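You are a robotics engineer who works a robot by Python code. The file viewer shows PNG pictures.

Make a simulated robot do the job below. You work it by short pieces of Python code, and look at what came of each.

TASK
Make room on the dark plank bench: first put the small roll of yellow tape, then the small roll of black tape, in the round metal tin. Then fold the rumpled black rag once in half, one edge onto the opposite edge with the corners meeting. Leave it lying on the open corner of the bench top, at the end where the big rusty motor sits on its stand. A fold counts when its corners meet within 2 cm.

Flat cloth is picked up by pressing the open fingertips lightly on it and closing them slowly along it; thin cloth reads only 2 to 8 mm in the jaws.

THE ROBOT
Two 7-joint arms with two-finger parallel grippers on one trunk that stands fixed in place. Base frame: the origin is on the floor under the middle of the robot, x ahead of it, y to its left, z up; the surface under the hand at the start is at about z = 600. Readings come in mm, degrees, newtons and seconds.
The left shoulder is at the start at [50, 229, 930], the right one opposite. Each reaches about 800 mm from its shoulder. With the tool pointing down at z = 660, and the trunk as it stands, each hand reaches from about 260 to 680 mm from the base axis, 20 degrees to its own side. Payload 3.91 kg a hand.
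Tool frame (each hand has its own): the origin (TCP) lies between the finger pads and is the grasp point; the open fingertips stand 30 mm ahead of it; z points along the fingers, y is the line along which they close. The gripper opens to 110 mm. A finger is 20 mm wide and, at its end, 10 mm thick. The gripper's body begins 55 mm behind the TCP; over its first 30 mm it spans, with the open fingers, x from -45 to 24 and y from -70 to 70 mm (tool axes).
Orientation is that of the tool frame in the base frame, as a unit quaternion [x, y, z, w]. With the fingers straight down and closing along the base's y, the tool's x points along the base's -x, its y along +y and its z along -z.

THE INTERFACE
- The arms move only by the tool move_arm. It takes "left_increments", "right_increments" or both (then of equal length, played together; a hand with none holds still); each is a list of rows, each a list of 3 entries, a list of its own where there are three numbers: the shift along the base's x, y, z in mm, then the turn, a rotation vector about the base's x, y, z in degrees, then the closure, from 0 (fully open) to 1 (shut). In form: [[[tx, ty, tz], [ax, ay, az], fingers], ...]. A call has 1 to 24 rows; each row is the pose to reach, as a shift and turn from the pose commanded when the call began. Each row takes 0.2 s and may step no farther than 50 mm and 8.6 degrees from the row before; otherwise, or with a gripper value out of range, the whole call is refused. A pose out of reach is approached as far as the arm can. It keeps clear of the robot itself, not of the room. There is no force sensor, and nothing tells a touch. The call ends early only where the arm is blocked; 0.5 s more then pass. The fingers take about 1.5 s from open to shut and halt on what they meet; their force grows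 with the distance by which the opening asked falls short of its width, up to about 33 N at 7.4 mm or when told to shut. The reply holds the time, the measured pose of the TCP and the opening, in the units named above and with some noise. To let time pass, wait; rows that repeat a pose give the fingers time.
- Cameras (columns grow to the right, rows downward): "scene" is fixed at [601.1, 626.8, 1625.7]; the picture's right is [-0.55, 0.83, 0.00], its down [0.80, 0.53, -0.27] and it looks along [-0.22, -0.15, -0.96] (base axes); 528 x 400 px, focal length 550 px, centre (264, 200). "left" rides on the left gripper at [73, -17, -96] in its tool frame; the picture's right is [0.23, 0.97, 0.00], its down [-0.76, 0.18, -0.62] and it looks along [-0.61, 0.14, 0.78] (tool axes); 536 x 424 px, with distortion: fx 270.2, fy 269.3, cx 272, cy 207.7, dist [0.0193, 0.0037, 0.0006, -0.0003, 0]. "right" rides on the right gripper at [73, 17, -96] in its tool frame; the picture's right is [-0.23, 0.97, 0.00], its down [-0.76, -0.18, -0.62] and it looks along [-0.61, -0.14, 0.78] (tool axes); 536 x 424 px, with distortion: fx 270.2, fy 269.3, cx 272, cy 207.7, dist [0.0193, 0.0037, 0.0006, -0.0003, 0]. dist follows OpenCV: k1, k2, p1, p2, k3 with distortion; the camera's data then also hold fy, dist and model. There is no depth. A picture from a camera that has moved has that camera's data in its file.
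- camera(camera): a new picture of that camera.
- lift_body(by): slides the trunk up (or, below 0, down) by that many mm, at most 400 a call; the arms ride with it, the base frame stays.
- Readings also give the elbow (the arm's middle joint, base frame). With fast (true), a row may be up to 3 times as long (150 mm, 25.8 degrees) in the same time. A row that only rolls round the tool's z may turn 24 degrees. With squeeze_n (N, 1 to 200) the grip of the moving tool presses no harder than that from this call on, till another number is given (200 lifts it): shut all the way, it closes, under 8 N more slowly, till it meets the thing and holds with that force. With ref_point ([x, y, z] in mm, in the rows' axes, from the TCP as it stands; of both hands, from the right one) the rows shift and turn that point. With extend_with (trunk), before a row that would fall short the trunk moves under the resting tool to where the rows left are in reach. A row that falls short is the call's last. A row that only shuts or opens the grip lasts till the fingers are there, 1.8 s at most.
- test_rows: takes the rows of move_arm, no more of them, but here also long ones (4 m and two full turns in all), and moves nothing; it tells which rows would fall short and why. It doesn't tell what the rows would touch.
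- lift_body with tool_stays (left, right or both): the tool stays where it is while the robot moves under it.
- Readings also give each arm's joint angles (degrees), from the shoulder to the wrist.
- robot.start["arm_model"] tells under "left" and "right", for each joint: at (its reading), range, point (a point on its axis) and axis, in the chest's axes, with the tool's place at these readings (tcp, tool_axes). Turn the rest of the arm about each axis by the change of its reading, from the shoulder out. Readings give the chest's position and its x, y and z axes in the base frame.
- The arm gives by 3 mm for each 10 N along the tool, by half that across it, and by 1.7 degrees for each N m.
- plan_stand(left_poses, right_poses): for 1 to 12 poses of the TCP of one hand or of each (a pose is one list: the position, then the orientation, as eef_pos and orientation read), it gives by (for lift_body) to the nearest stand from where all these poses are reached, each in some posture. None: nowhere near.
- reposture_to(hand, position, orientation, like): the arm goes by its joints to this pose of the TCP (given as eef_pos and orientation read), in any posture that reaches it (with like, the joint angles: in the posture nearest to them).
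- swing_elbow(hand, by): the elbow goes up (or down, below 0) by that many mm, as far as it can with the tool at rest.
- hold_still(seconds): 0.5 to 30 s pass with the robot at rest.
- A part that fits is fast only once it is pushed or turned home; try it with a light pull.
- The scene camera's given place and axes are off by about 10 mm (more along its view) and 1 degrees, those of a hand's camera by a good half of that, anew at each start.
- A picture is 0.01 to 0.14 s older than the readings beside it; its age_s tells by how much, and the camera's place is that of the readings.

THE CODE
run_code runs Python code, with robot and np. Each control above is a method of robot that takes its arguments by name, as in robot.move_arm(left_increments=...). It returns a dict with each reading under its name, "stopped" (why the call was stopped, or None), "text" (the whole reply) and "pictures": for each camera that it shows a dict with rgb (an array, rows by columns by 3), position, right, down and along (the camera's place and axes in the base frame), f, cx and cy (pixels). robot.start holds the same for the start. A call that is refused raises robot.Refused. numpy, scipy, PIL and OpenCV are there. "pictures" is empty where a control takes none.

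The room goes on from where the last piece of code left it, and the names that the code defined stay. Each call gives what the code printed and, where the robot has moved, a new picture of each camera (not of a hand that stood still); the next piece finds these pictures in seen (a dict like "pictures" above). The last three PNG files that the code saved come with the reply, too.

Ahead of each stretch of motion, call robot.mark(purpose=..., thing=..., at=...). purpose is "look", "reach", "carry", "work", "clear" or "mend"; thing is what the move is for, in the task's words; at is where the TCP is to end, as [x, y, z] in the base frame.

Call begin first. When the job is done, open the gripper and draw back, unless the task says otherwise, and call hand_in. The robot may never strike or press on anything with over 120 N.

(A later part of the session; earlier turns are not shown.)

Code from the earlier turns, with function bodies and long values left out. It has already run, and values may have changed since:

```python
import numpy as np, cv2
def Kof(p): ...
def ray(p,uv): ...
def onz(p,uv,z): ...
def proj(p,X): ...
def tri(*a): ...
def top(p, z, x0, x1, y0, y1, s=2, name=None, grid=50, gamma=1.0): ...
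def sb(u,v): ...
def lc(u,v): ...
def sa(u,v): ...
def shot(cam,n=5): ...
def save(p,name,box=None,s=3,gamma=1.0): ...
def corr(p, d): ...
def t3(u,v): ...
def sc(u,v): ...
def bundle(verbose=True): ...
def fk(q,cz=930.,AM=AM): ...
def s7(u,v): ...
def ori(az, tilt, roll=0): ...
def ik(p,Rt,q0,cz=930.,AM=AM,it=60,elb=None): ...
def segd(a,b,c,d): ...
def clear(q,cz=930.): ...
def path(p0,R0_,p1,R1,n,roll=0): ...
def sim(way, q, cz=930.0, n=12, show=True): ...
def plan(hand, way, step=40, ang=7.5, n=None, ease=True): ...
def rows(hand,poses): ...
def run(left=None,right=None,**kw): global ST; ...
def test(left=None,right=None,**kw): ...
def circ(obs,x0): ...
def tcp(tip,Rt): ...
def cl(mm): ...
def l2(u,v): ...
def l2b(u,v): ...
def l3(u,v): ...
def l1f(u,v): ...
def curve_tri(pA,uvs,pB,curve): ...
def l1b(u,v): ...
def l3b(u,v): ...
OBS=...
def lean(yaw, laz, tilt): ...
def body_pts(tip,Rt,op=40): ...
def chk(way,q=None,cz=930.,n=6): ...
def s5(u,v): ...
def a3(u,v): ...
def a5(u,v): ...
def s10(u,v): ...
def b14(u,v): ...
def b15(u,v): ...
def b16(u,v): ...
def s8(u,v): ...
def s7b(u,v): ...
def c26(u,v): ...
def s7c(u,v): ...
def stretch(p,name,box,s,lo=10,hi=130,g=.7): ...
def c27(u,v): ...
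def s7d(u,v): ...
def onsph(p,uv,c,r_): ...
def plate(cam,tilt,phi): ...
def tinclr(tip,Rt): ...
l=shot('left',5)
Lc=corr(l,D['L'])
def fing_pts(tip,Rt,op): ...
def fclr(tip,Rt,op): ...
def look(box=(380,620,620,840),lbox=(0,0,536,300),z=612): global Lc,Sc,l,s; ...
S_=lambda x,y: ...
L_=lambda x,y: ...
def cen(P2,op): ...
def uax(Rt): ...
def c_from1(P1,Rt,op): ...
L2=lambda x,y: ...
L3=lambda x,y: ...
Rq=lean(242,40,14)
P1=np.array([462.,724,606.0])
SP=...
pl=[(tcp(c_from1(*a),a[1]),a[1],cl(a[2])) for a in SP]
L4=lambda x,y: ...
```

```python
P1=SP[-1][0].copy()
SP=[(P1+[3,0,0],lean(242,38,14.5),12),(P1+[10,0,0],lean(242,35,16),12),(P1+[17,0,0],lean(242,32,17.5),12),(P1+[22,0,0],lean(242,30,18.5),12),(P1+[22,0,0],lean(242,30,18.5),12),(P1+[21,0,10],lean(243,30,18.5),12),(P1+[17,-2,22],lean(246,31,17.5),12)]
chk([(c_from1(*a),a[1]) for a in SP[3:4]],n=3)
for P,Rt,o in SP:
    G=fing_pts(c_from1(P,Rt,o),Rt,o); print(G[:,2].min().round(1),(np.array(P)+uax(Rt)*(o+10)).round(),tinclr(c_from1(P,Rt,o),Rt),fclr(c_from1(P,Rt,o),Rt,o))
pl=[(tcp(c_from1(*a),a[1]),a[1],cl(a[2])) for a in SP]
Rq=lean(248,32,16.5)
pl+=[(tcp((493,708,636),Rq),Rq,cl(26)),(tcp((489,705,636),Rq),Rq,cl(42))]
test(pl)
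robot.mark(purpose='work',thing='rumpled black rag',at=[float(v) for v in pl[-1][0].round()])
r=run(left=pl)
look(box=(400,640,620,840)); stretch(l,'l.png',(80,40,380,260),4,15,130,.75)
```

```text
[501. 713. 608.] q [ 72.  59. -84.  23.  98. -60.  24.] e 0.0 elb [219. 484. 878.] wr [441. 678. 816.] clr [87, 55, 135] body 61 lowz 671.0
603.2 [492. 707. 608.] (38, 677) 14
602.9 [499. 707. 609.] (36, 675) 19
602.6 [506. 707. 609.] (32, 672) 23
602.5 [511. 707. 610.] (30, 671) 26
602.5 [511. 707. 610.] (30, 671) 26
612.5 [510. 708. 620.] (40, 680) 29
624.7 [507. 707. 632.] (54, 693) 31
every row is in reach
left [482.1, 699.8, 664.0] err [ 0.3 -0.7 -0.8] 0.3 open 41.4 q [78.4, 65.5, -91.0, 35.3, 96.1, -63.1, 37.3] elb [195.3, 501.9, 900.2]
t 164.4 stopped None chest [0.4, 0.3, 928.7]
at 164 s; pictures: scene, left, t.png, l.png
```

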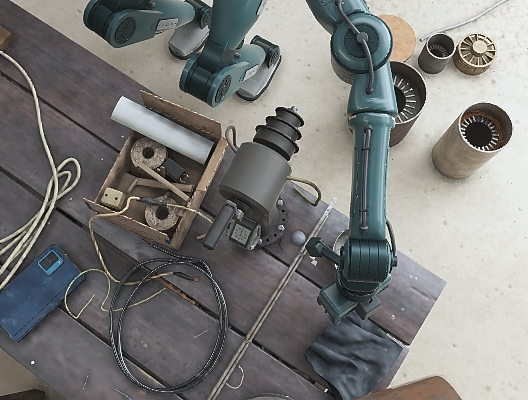

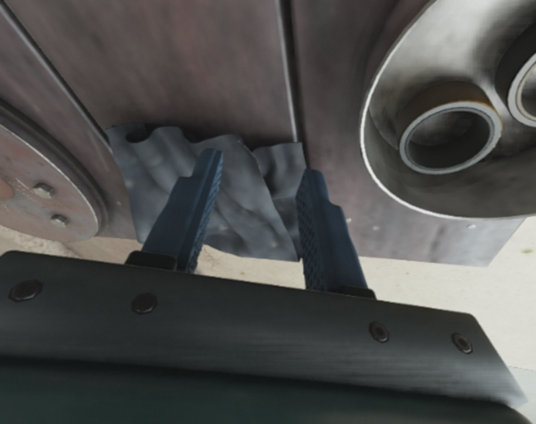

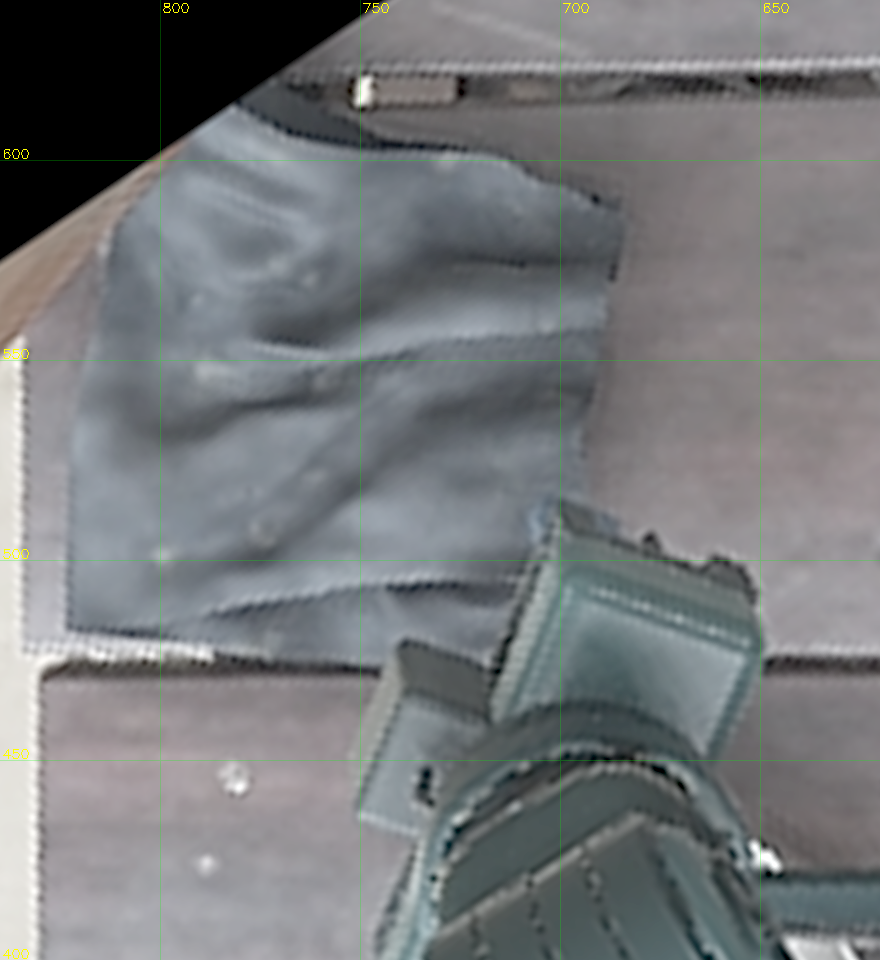

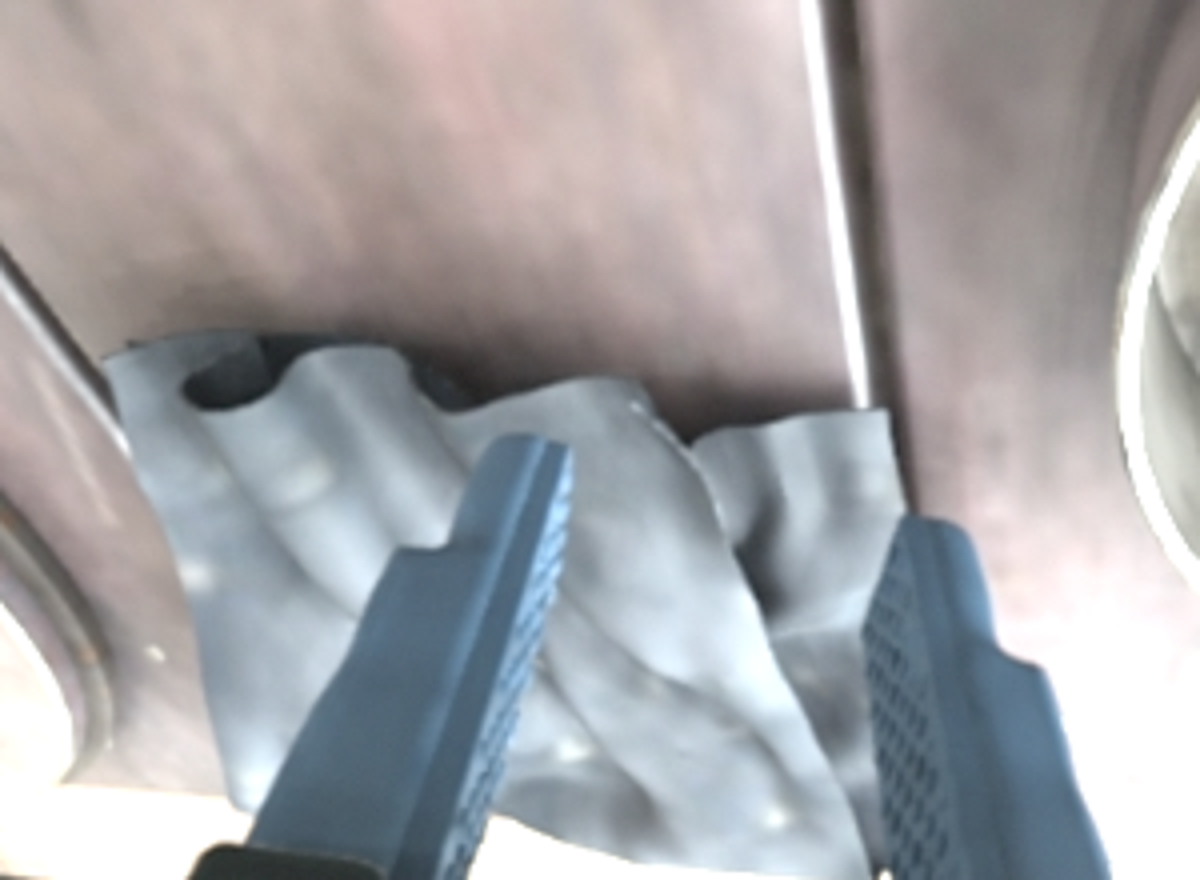

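```python
L5=lambda x,y:(80+x/4-.5,40+y/4-.5)
for k,uu,zs in [('c2',(886,410),(605,610,617)),('Br',(632,403),(612,618,624)),('Br2',(635,382),(607,612,618)),('Bedge',(715,490),(610,616,622)),('Aend',(700,440),(605,610,617)),('c1',(130,342),(612,619)),('Bl',(103,360),(619,626))]:
    print(k,[onz(Lc,L5(*uu),z).round() for z in zs])
print(Lc['position'].round())
stretch(l,'l.png',(180,100,330,220),8,15,130,.75)
```

```text
c2 [array([471., 708., 605.]), array([470., 705., 610.]), array([469., 700., 617.])]
Br [array([509., 701., 612.]), array([506., 697., 618.]), array([503., 693., 624.])]
Br2 [array([510., 701., 607.]), array([507., 697., 612.]), array([504., 694., 618.])]
Bedge [array([500., 720., 610.]), array([498., 715., 616.]), array([495., 710., 622.])]
Aend [array([503., 713., 605.]), array([500., 710., 610.]), array([497., 705., 617.])]
c1 [array([593., 687., 612.]), array([585., 683., 619.])]
Bl [array([592., 686., 619.]), array([584., 682., 626.])]
[442. 612. 742.]
at 164 s; pictures: l.png
```

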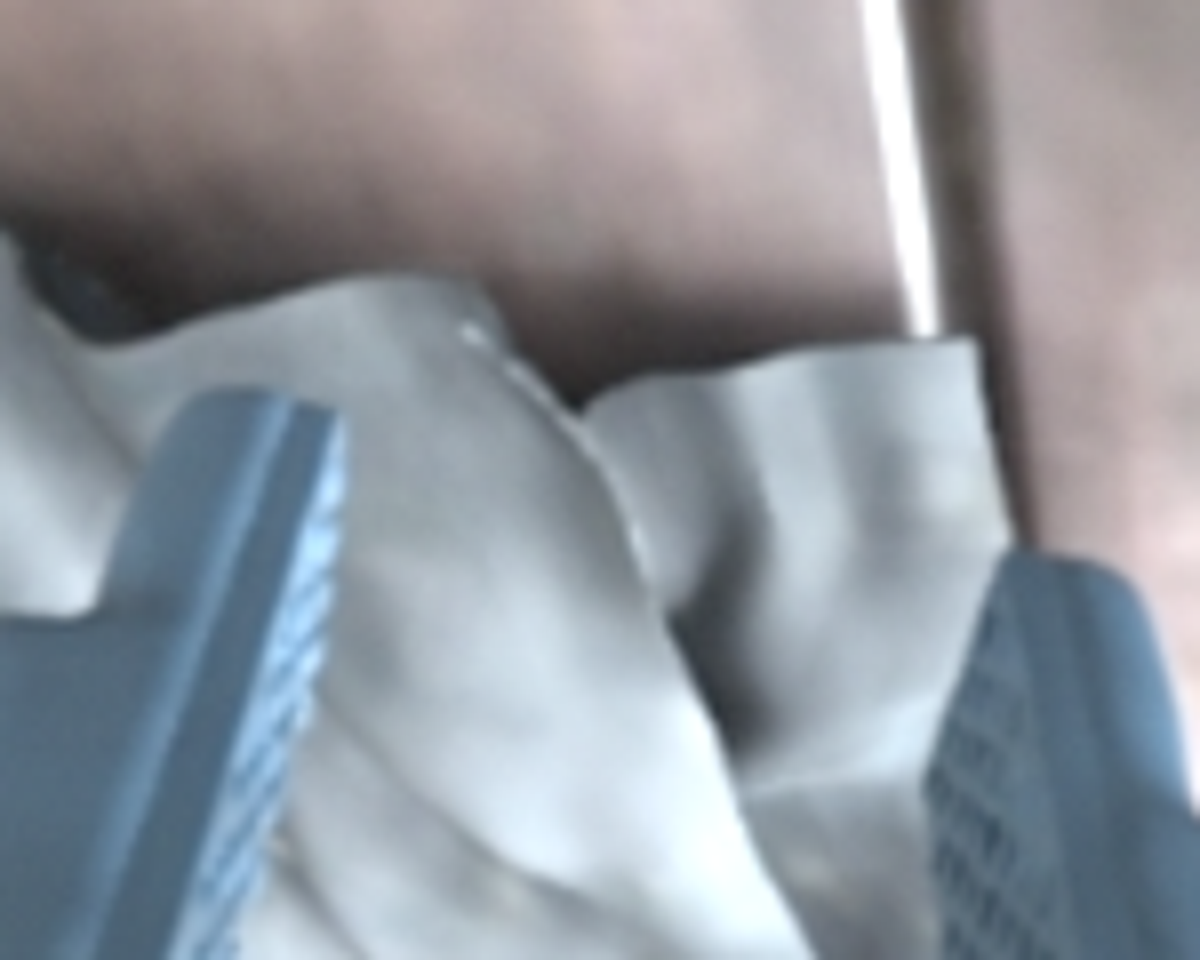

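```python
Rq=lean(252,32,16); print(uax(Rq).round(2))
P1=np.array([475.5,709,604.8])
SP=[(P1+[-3,1,17],lean(250,32,16.2),37),(P1+[-1,0,7],Rq,33),(P1+[0,0,1],Rq,33),(P1,Rq,33),(P1,Rq,28),(P1,Rq,23),(P1,Rq,18),(P1,Rq,13)]
chk([(c_from1(*a),a[1]) for a in SP[3:4]],n=3)
for P,Rt,o in SP:
    G=fing_pts(c_from1(P,Rt,o),Rt,o); print(G[:,2].min().round(1),(np.array(P)+uax(Rt)*(o+10)).round(),tinclr(c_from1(P,Rt,o),Rt),fclr(c_from1(P,Rt,o),Rt,o))
pl=[(tcp(c_from1(*a),a[1]),a[1],cl(a[2])) for a in SP]
test(pl)
```

```text
[ 0.93 -0.32  0.18]
[495. 702. 609.] q [ 74.  61. -90.  28.  99. -61.  38.] e 0.0 elb [212. 490. 885.] wr [444. 670. 820.] clr [97, 55, 129] body 54 lowz 674.0
618.7 [516. 693. 630.] (54, 691) 15
608.8 [514. 695. 619.] (43, 680) 13
602.8 [515. 695. 613.] (37, 674) 11
601.8 [515. 695. 612.] (36, 673) 11
601.8 [511. 697. 612.] (36, 673) 11
601.8 [506. 698. 611.] (36, 672) 11
601.8 [502. 700. 610.] (36, 672) 11
601.8 [497. 702. 609.] (35, 671) 11
every row is in reach
at 164 s; pictures: scene
```

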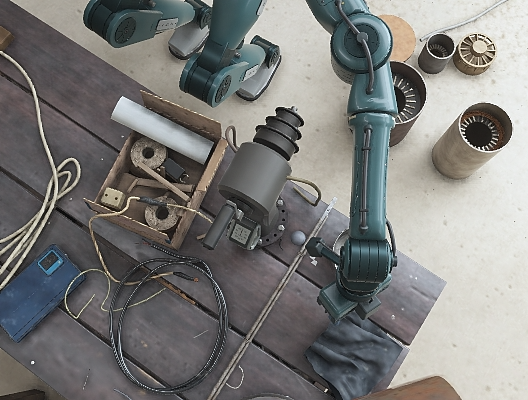

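```python
SP=[(P+[0.5,3,0],Rt,o) for P,Rt,o in SP]
pl=[(tcp(c_from1(*a),a[1]),a[1],cl(a[2])) for a in SP]
robot.mark(purpose='work',thing='rumpled black rag',at=[float(v) for v in pl[-1][0].round()])
r=run(left=pl)
look(box=(400,640,620,840)); stretch(l,'l.png',(50,60,350,280),4,15,130,.75)
```

```text
left [480.5, 704.5, 636.2] err [0.8 0.6 0.5] 0.0 open 11.6 q [73.6, 62.5, -89.0, 29.4, 98.8, -60.8, 37.6] elb [206.3, 497.3, 884.3]
t 166.5 stopped None chest [0.4, 0.3, 928.7]
at 166 s; pictures: scene, left, t.png, l.png
```

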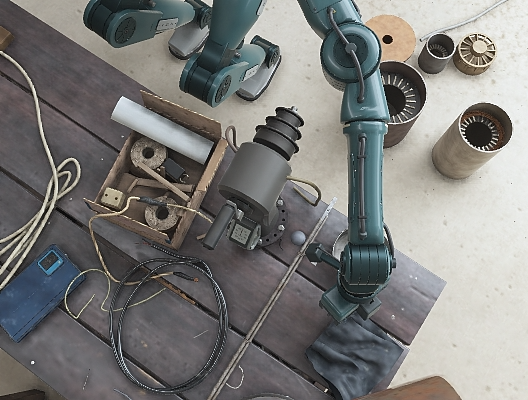

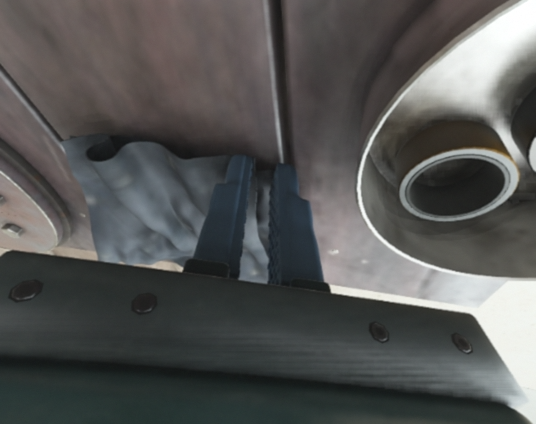

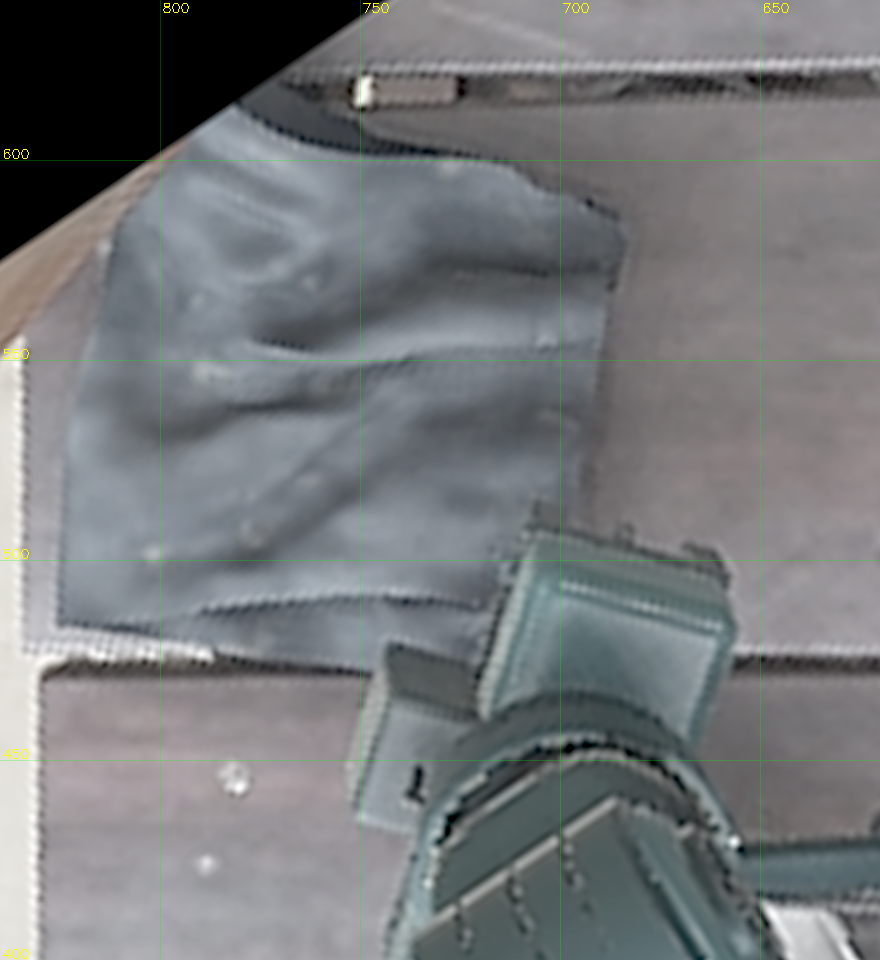

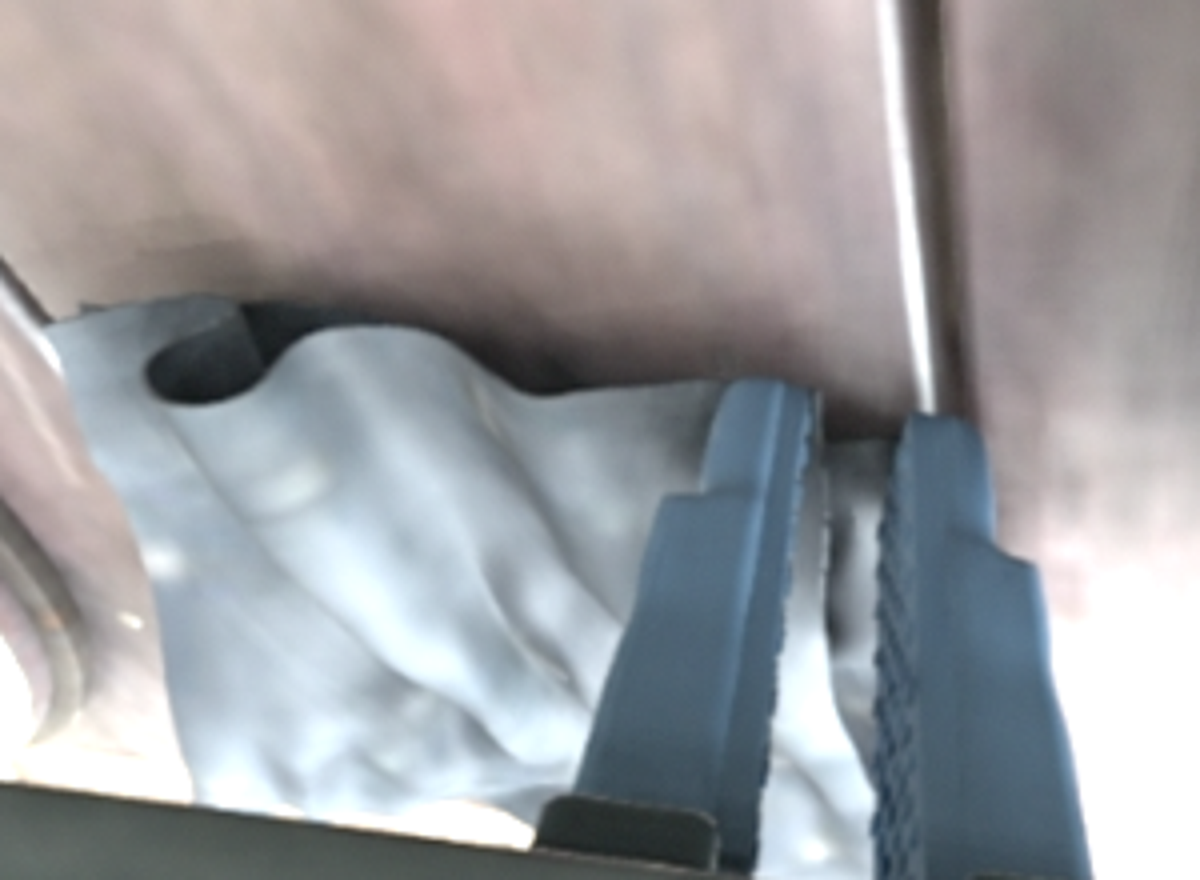

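```python
P1=SP[-1][0].copy()
SP=[(P1,Rq,8),(P1+[0,0,-.5],Rq,4),(P1+[0,0,-.5],Rq,0)]
pl=[(tcp(c_from1(*a),a[1]),a[1],cl(a[2]) if a[2] else 1.0) for a in SP]
r=run(left=pl)
look(box=(400,640,620,840)); stretch(l,'l.png',(50,60,350,280),4,15,130,.75); stretch(l,'l2.png',(200,130,330,230),9,10,100,.7)
```

```text
left [474.6, 704.5, 633.9] err [ 1.  -1.5 -0.1] 0.2 open 0.0 q [72.9, 63.9, -88.8, 31.2, 98.9, -60.2, 38.0] elb [198.3, 497.9, 884.4]
t 167.4 stopped None chest [0.4, 0.3, 928.7]
at 167 s; pictures: scene, left, t.png, l.png, l2.png
```

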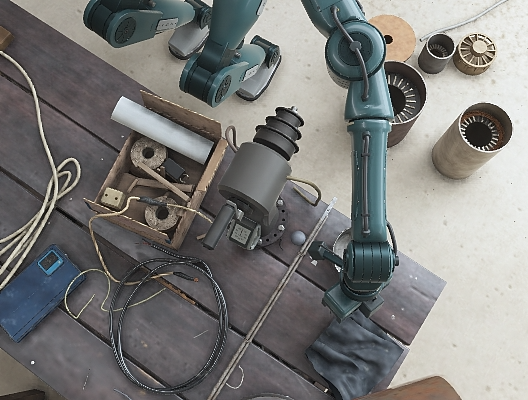

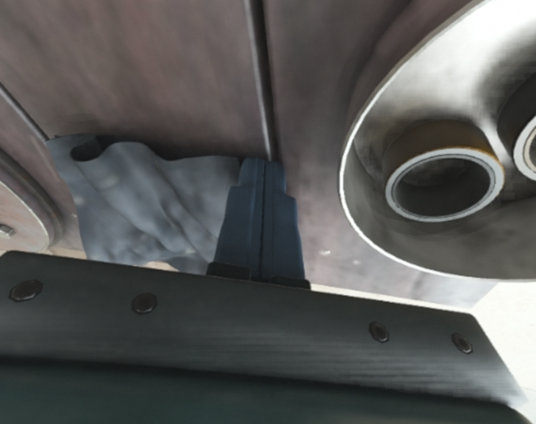

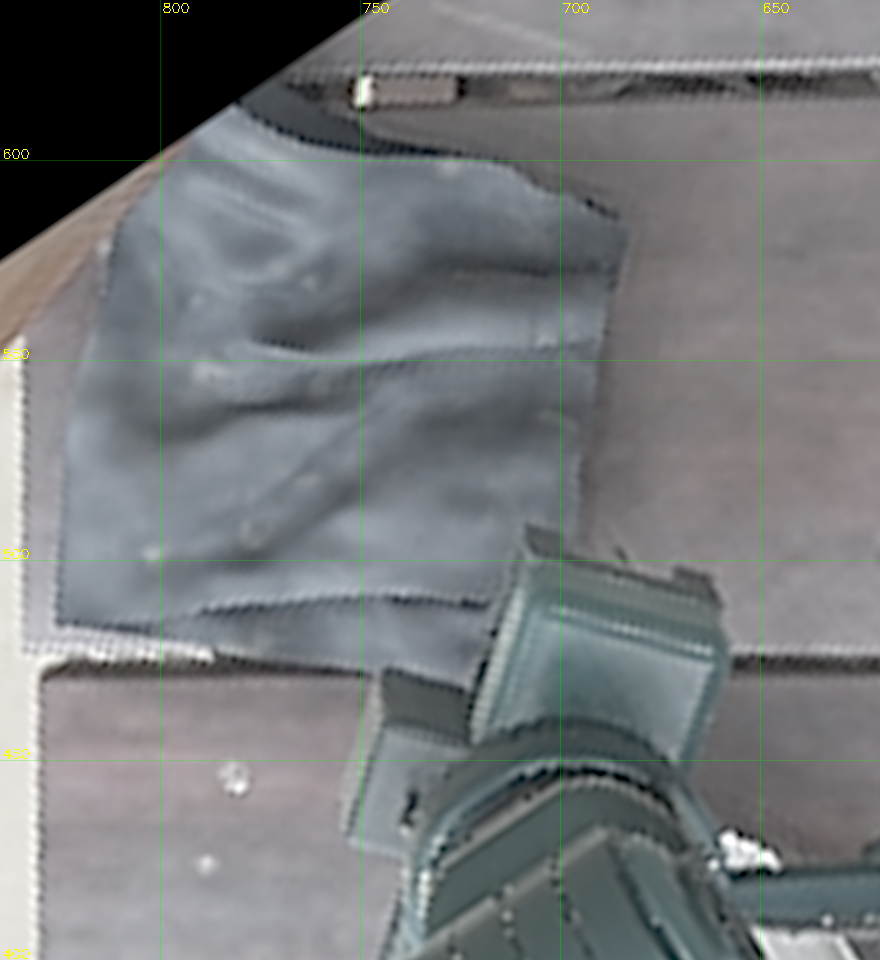

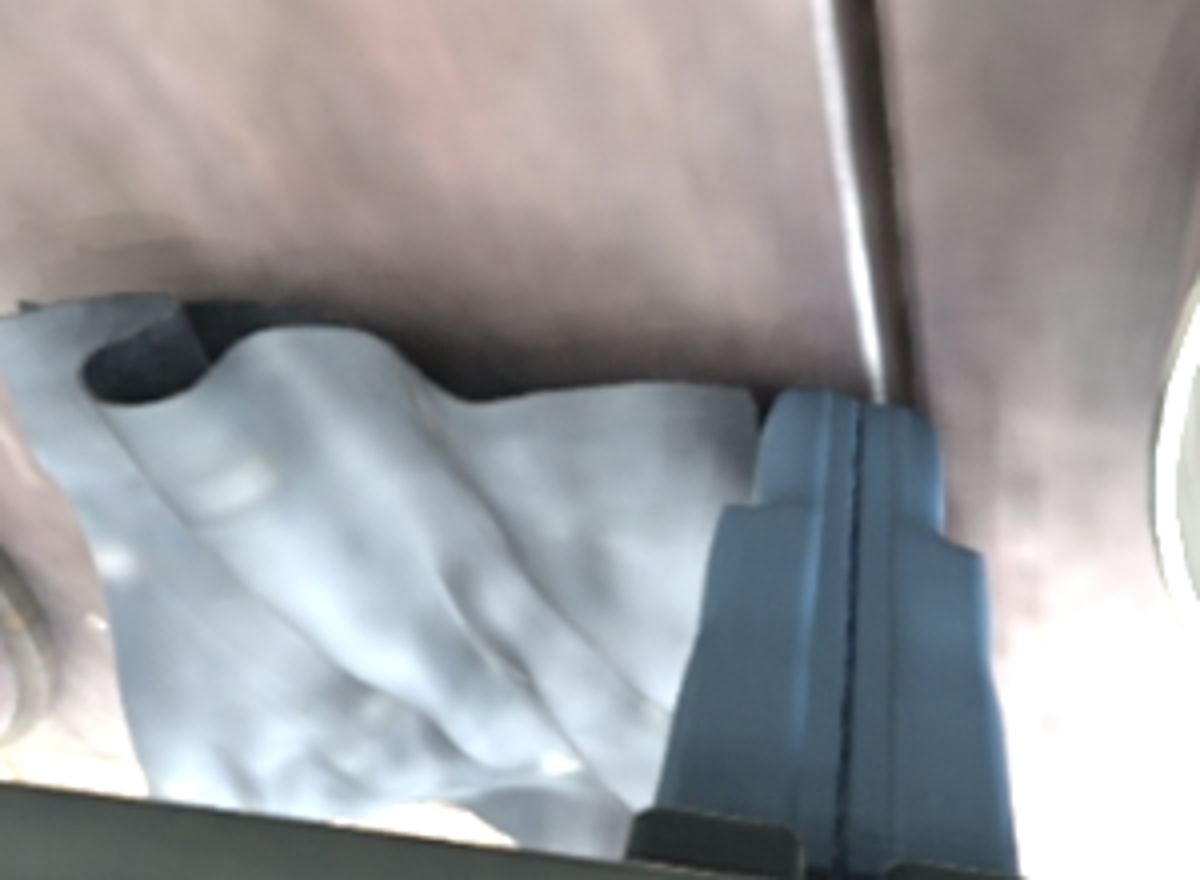

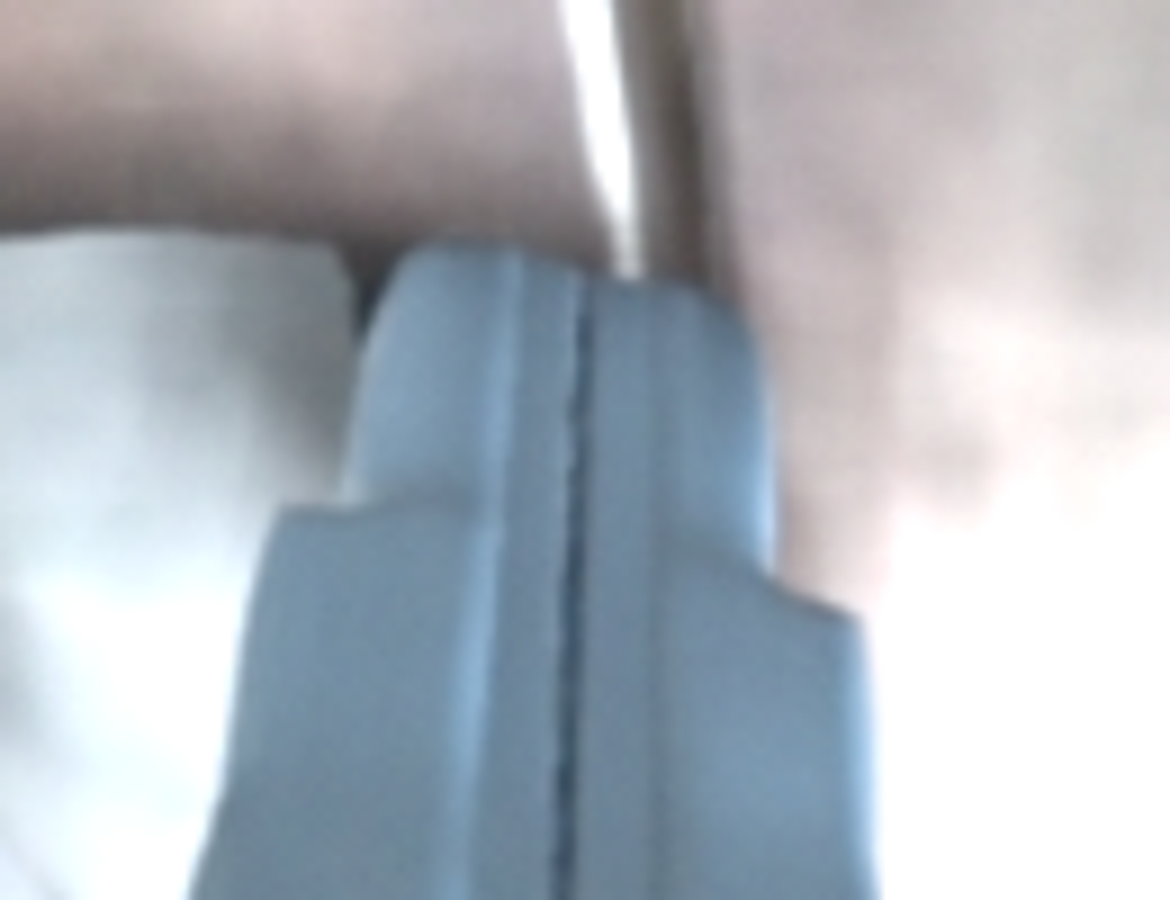

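```python
c0=c_from1(*SP[-1])
Rl=lean(231,43,17); print(uax(Rl).round(3))
way=[(c0+[-1,-1,8],Rq,1.0),(c0+[0,0,20],lean(247,35,16.3),1.0),((485,712,632),lean(240,39,16.6),cl(12)),((485,711,632),lean(233,42,17),cl(24))]
chk([(w_[0],w_[1]) for w_ in way]+[((489,714,605),Rl)],n=2)
pl=[(tcp(t_,r_),r_,g) for t_,r_,g in way]; test(pl)
robot.mark(purpose='mend',thing='rumpled black rag',at=[float(v) for v in pl[-1][0].round()])
r=run(left=pl)
look(box=(400,640,620,840)); stretch(l,'l.png',(50,60,350,280),4,15,130,.75); stretch(l,'l2.png',(190,100,320,200),9,10,120,.7)
```

```text
[ 0.773 -0.633  0.041]
[480. 709. 613.] q [ 74.  65. -89.  33.  98. -61.  39.] e 0.0 elb [193. 502. 889.] wr [428. 677. 825.] clr [119, 73, 130] body 58 lowz 678.0
[481. 710. 625.] q [ 76.  66. -90.  35.  96. -62.  36.] e 0.0 elb [190. 504. 895.] wr [430. 675. 836.] clr [124, 75, 129] body 53 lowz 691.0
[485 712 632] q [ 77.  65. -90.  34.  94. -63.  29.] e 0.0 elb [195. 502. 897.] wr [436. 672. 843.] clr [119, 71, 129] body 51 lowz 700.0
[485 711 632] q [ 78.  66. -91.  36.  93. -62.  24.] e 0.0 elb [192. 504. 898.] wr [437. 668. 842.] clr [122, 69, 125] body 48 lowz 703.0
[489 714 605] q [ 74.  61. -90.  28.  96. -60.  18.] e 0.0 elb [210. 491. 883.] wr [442. 670. 815.] clr [98, 56, 129] body 55 lowz 677.0
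every row is in reach
left [478.3, 703.5, 659.7] err [-0.2 -1.6 -1. ] 0.3 open 24.0 q [77.0, 66.0, -89.4, 37.1, 91.5, -62.7, 24.9] elb [192.3, 501.7, 896.8]
t 168.8 stopped None chest [0.4, 0.3, 928.7]
at 169 s; pictures: scene, left, t.png, l.png, l2.png
```

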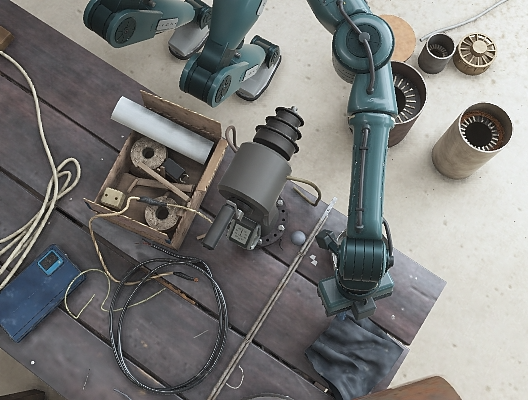

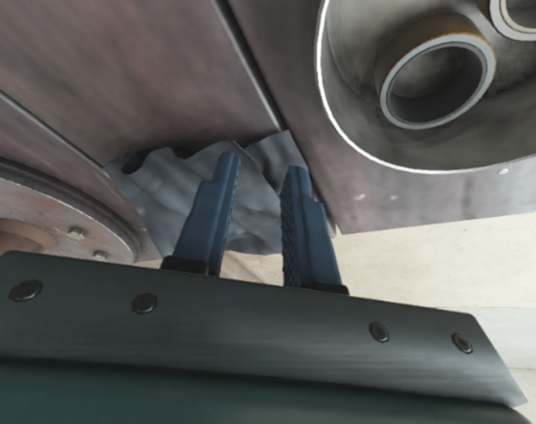

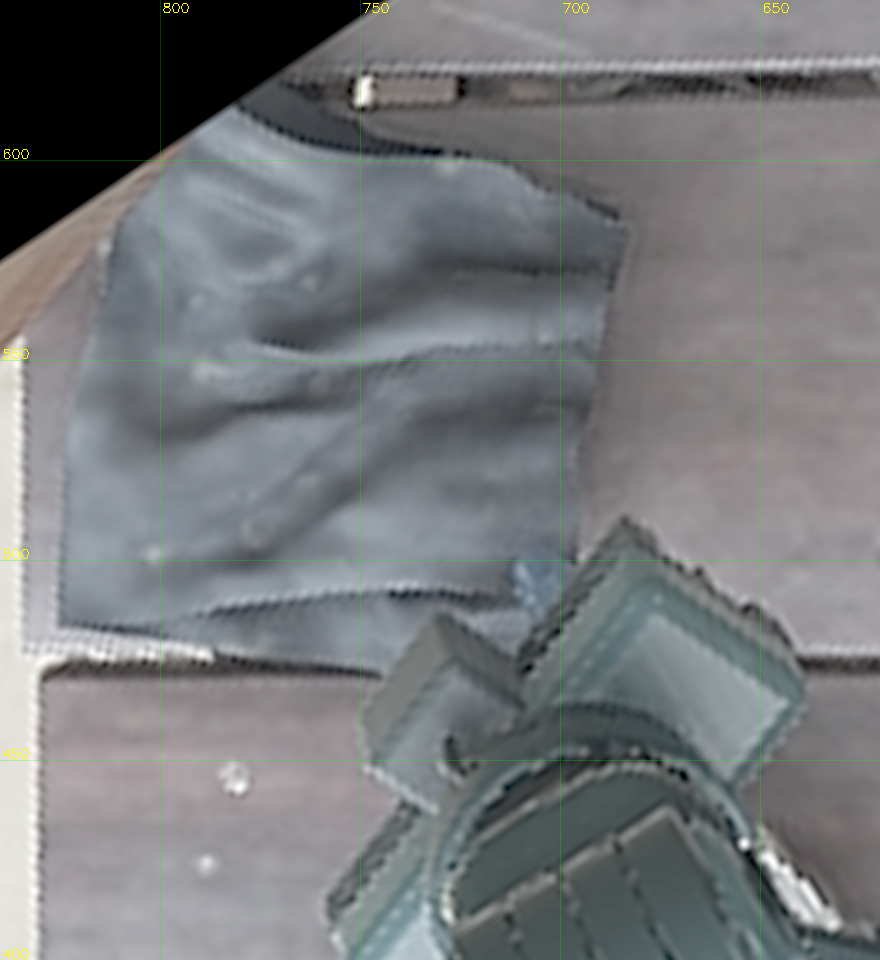

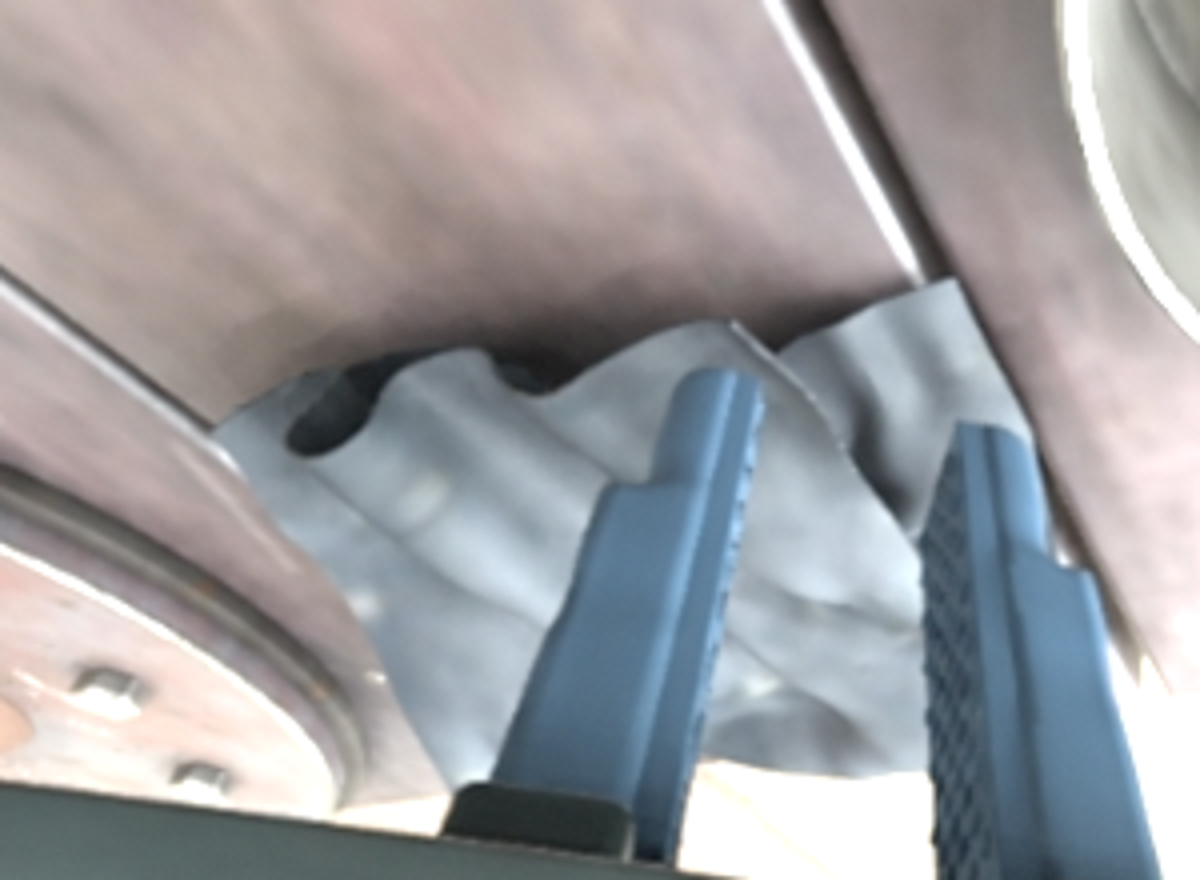

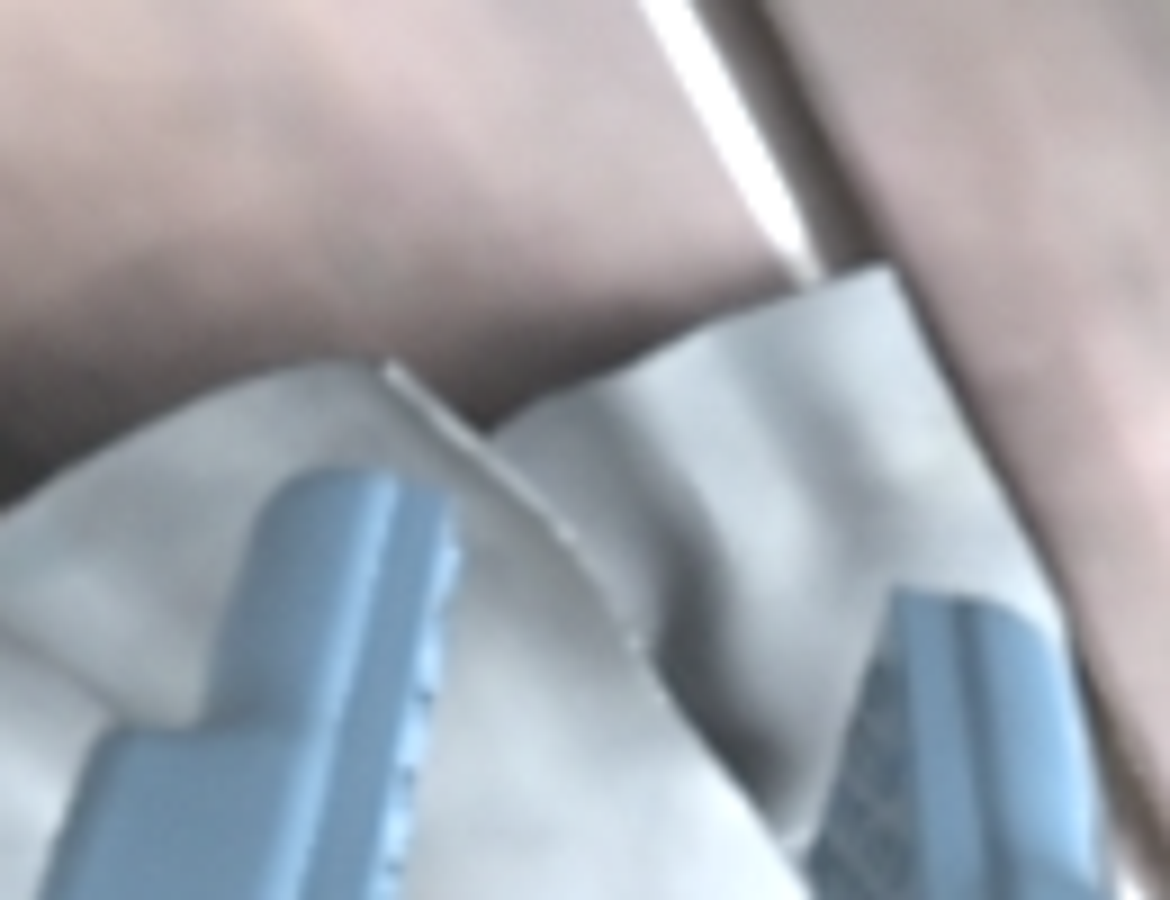

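```python
L6=lambda x,y:(190+x/9-.5,100+y/9-.5)
for k,uu,zs in [('c2',(888,263),(605,610,617)),('Br',(390,365),(612,618,624)),('Bedge',(640,645),(610,616,622)),('Aend',(492,432),(605,610,617))]:
    print(k,[onz(Lc,L6(*uu),z).round() for z in zs])
Rl=lean(232,43,17)
for F1,o in [((476,723,604.3),28)]:
    print((np.array(F1)+uax(Rl)*(o+10)).round(1), fing_pts(c_from1(F1,Rl,o),Rl,o)[:,2].min(), fclr(c_from1(F1,Rl,o),Rl,o)); chk([(c_from1(F1,Rl,o),Rl)],n=3)
```

```text
c2 [array([469., 708., 605.]), array([467., 705., 610.]), array([464., 700., 617.])]
Br [array([500., 700., 612.]), array([496., 696., 618.]), array([492., 692., 624.])]
Bedge [array([497., 730., 610.]), array([493., 725., 616.]), array([490., 719., 622.])]
Aend [array([500., 712., 605.]), array([497., 708., 610.]), array([493., 703., 617.])]
[505.8 699.4 606. ] 601.1835937051483 18
[491. 711. 605.] q [ 73.  61. -89.  29.  94. -60.  20.] e 0.0 elb [210. 491. 883.] wr [444. 667. 816.] clr [99, 54, 127] body 54 lowz 677.0
at 169 s; pictures: none, as the robot has not moved
```

```python
print(OBS)
for yaw,az,ti,F1,o in [(232,50,17,(476,723,604),27),(230,48,17,(477,725,604),27),(228,47,17,(477,726,604),27),(230,49,18,(477,725,604),27)]:
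    Rl=lean(yaw,az,ti)
    print(yaw,az,ti,(np.array(F1)+uax(Rl)*(o+10)).round(1), fing_pts(c_from1(F1,Rl,o),Rl,o)[:,2].min().round(1), fclr(c_from1(F1,Rl,o),Rl,o)); chk([(c_from1(F1,Rl,o),Rl)],n=3)
s=shot('scene',4); save(s,'s.png',(200,80,440,340),4,0.7)
```

```text
[((312, 467, 863), (330, 468, 863), 8), ((335, 468, 863), (350, 470, 863), 28), ((360, 472, 863), (385, 474, 863), 38), ((415, 477, 863), (450, 480, 863), 52), ((490, 480, 915), (550, 490, 915), 14), ((485, 490, 640), (495, 490, 700), 25), ((435, 478, 610), (440, 480, 840), 45), ((354, 554, 625), (368, 560, 770), 4), ((368, 560, 770), (390, 547, 857), 4)]
232 50 17 [505.1 700.2 604.4] 601.0 18
[491. 712. 604.] q [ 74.  61. -90.  29.  93. -60.  22.] e 0.0 elb [213. 489. 883.] wr [449. 662. 815.] clr [95, 48, 125] body 54 lowz 678.0
230 48 17 [505.3 701.2 604.4] 601.0 20
[491. 713. 604.] q [ 74.  60. -89.  28.  93. -60.  18.] e 0.0 elb [215. 488. 882.] wr [448. 665. 815.] clr [93, 49, 127] body 56 lowz 678.0
228 47 17 [504.5 701.2 604.2] 601.1 21
[491. 714. 604.] q [ 73.  60. -89.  28.  94. -60.  16.] e 0.0 elb [214. 488. 881.] wr [447. 667. 814.] clr [93, 50, 128] body 56 lowz 678.0
230 49 18 [505.3 701.2 604.2] 600.9 19
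[491. 713. 604.] q [ 74.  62. -90.  31.  92. -59.  21.] e 0.0 elb [209. 492. 883.] wr [447. 662. 813.] clr [100, 50, 124] body 54 lowz 677.0
at 169 s; pictures: s.png
```

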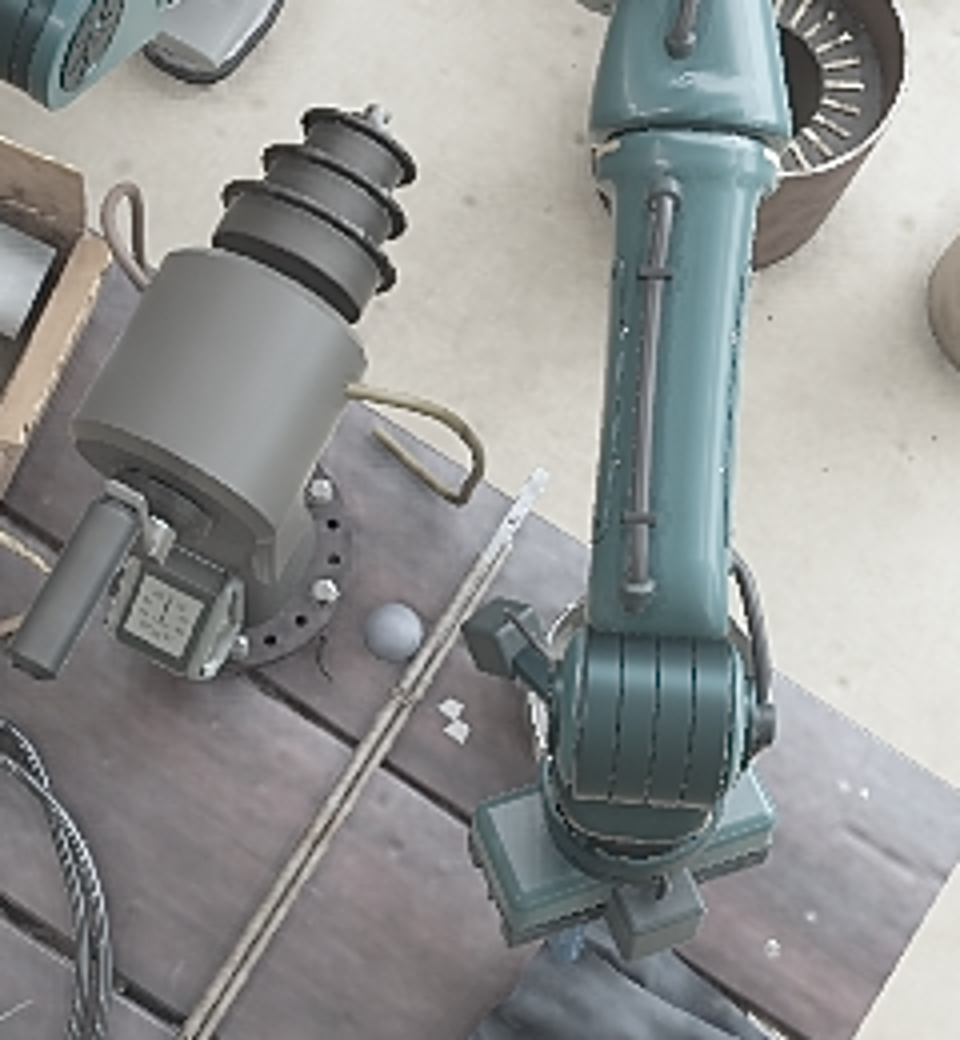

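```python
Rl=lean(231,49.5,17.5)
P1=np.array([477.,724,603.7])
SP=[(P1+[-3,-2,16],lean(232,46,17.3),27),(P1+[-1,-1,7],Rl,27),(P1+[0,0,1],Rl,27),(P1,Rl,27)]+[(P1+[0.12*(27-o),-0.4*(27-o),0],Rl,o) for o in (23,19,15,11,7,3.5)]
chk([(c_from1(*a),a[1]) for a in (SP[3],SP[-1])],n=3)
for P,Rt,o in SP:
    G=fing_pts(c_from1(P,Rt,o),Rt,o); print(G[:,2].min().round(1),(np.array(P)+uax(Rt)*(o+10)).round(),tinclr(c_from1(P,Rt,o),Rt),fclr(c_from1(P,Rt,o),Rt,o))
pl=[(tcp(c_from1(*a),a[1]),a[1],cl(a[2])) for a in SP]
test(pl)
robot.mark(purpose='work',thing='rumpled black rag',at=[float(v) for v in pl[-1][0].round()])
r=run(left=pl[:-1])
look(box=(400,640,620,840)); stretch(l,'l.png',(50,60,350,280),4,15,130,.75); stretch(l,'l2.png',(200,120,330,220),9,10,120,.7)
```

```text
[491. 712. 604.] q [ 74.  61. -90.  30.  92. -60.  21.] e 0.0 elb [212. 490. 883.] wr [448. 662. 814.] clr [97, 49, 125] body 54 lowz 677.0
[485. 710. 604.] q [ 74.  64. -90.  35.  92. -59.  24.] e 0.0 elb [200. 498. 886.] wr [442. 660. 814.] clr [111, 55, 120] body 49 lowz 677.0
616.6 [503. 699. 621.] (50, 692) 21
607.7 [505. 700. 611.] (42, 684) 20
601.7 [506. 701. 605.] (36, 678) 19
600.7 [506. 701. 604.] (35, 677) 19
600.7 [503. 702. 604.] (35, 677) 19
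600.7 [500. 703. 604.] (35, 677) 18
600.7 [498. 703. 604.] (35, 677) 18
600.7 [495. 704. 604.] (35, 677) 18
600.7 [493. 705. 604.] (35, 677) 18
600.7 [490. 706. 604.] (35, 677) 18
every row is in reach
left [479.7, 705.0, 632.3] err [-0.4  1.2 -0.1] 0.1 open 7.4 q [74.9, 63.3, -93.4, 34.4, 93.4, -58.5, 23.6] elb [200.3, 497.6, 889.0]
t 171.2 stopped None chest [0.2, 0.6, 929.9]
at 171 s; pictures: scene, left, t.png, l.png, l2.png
```

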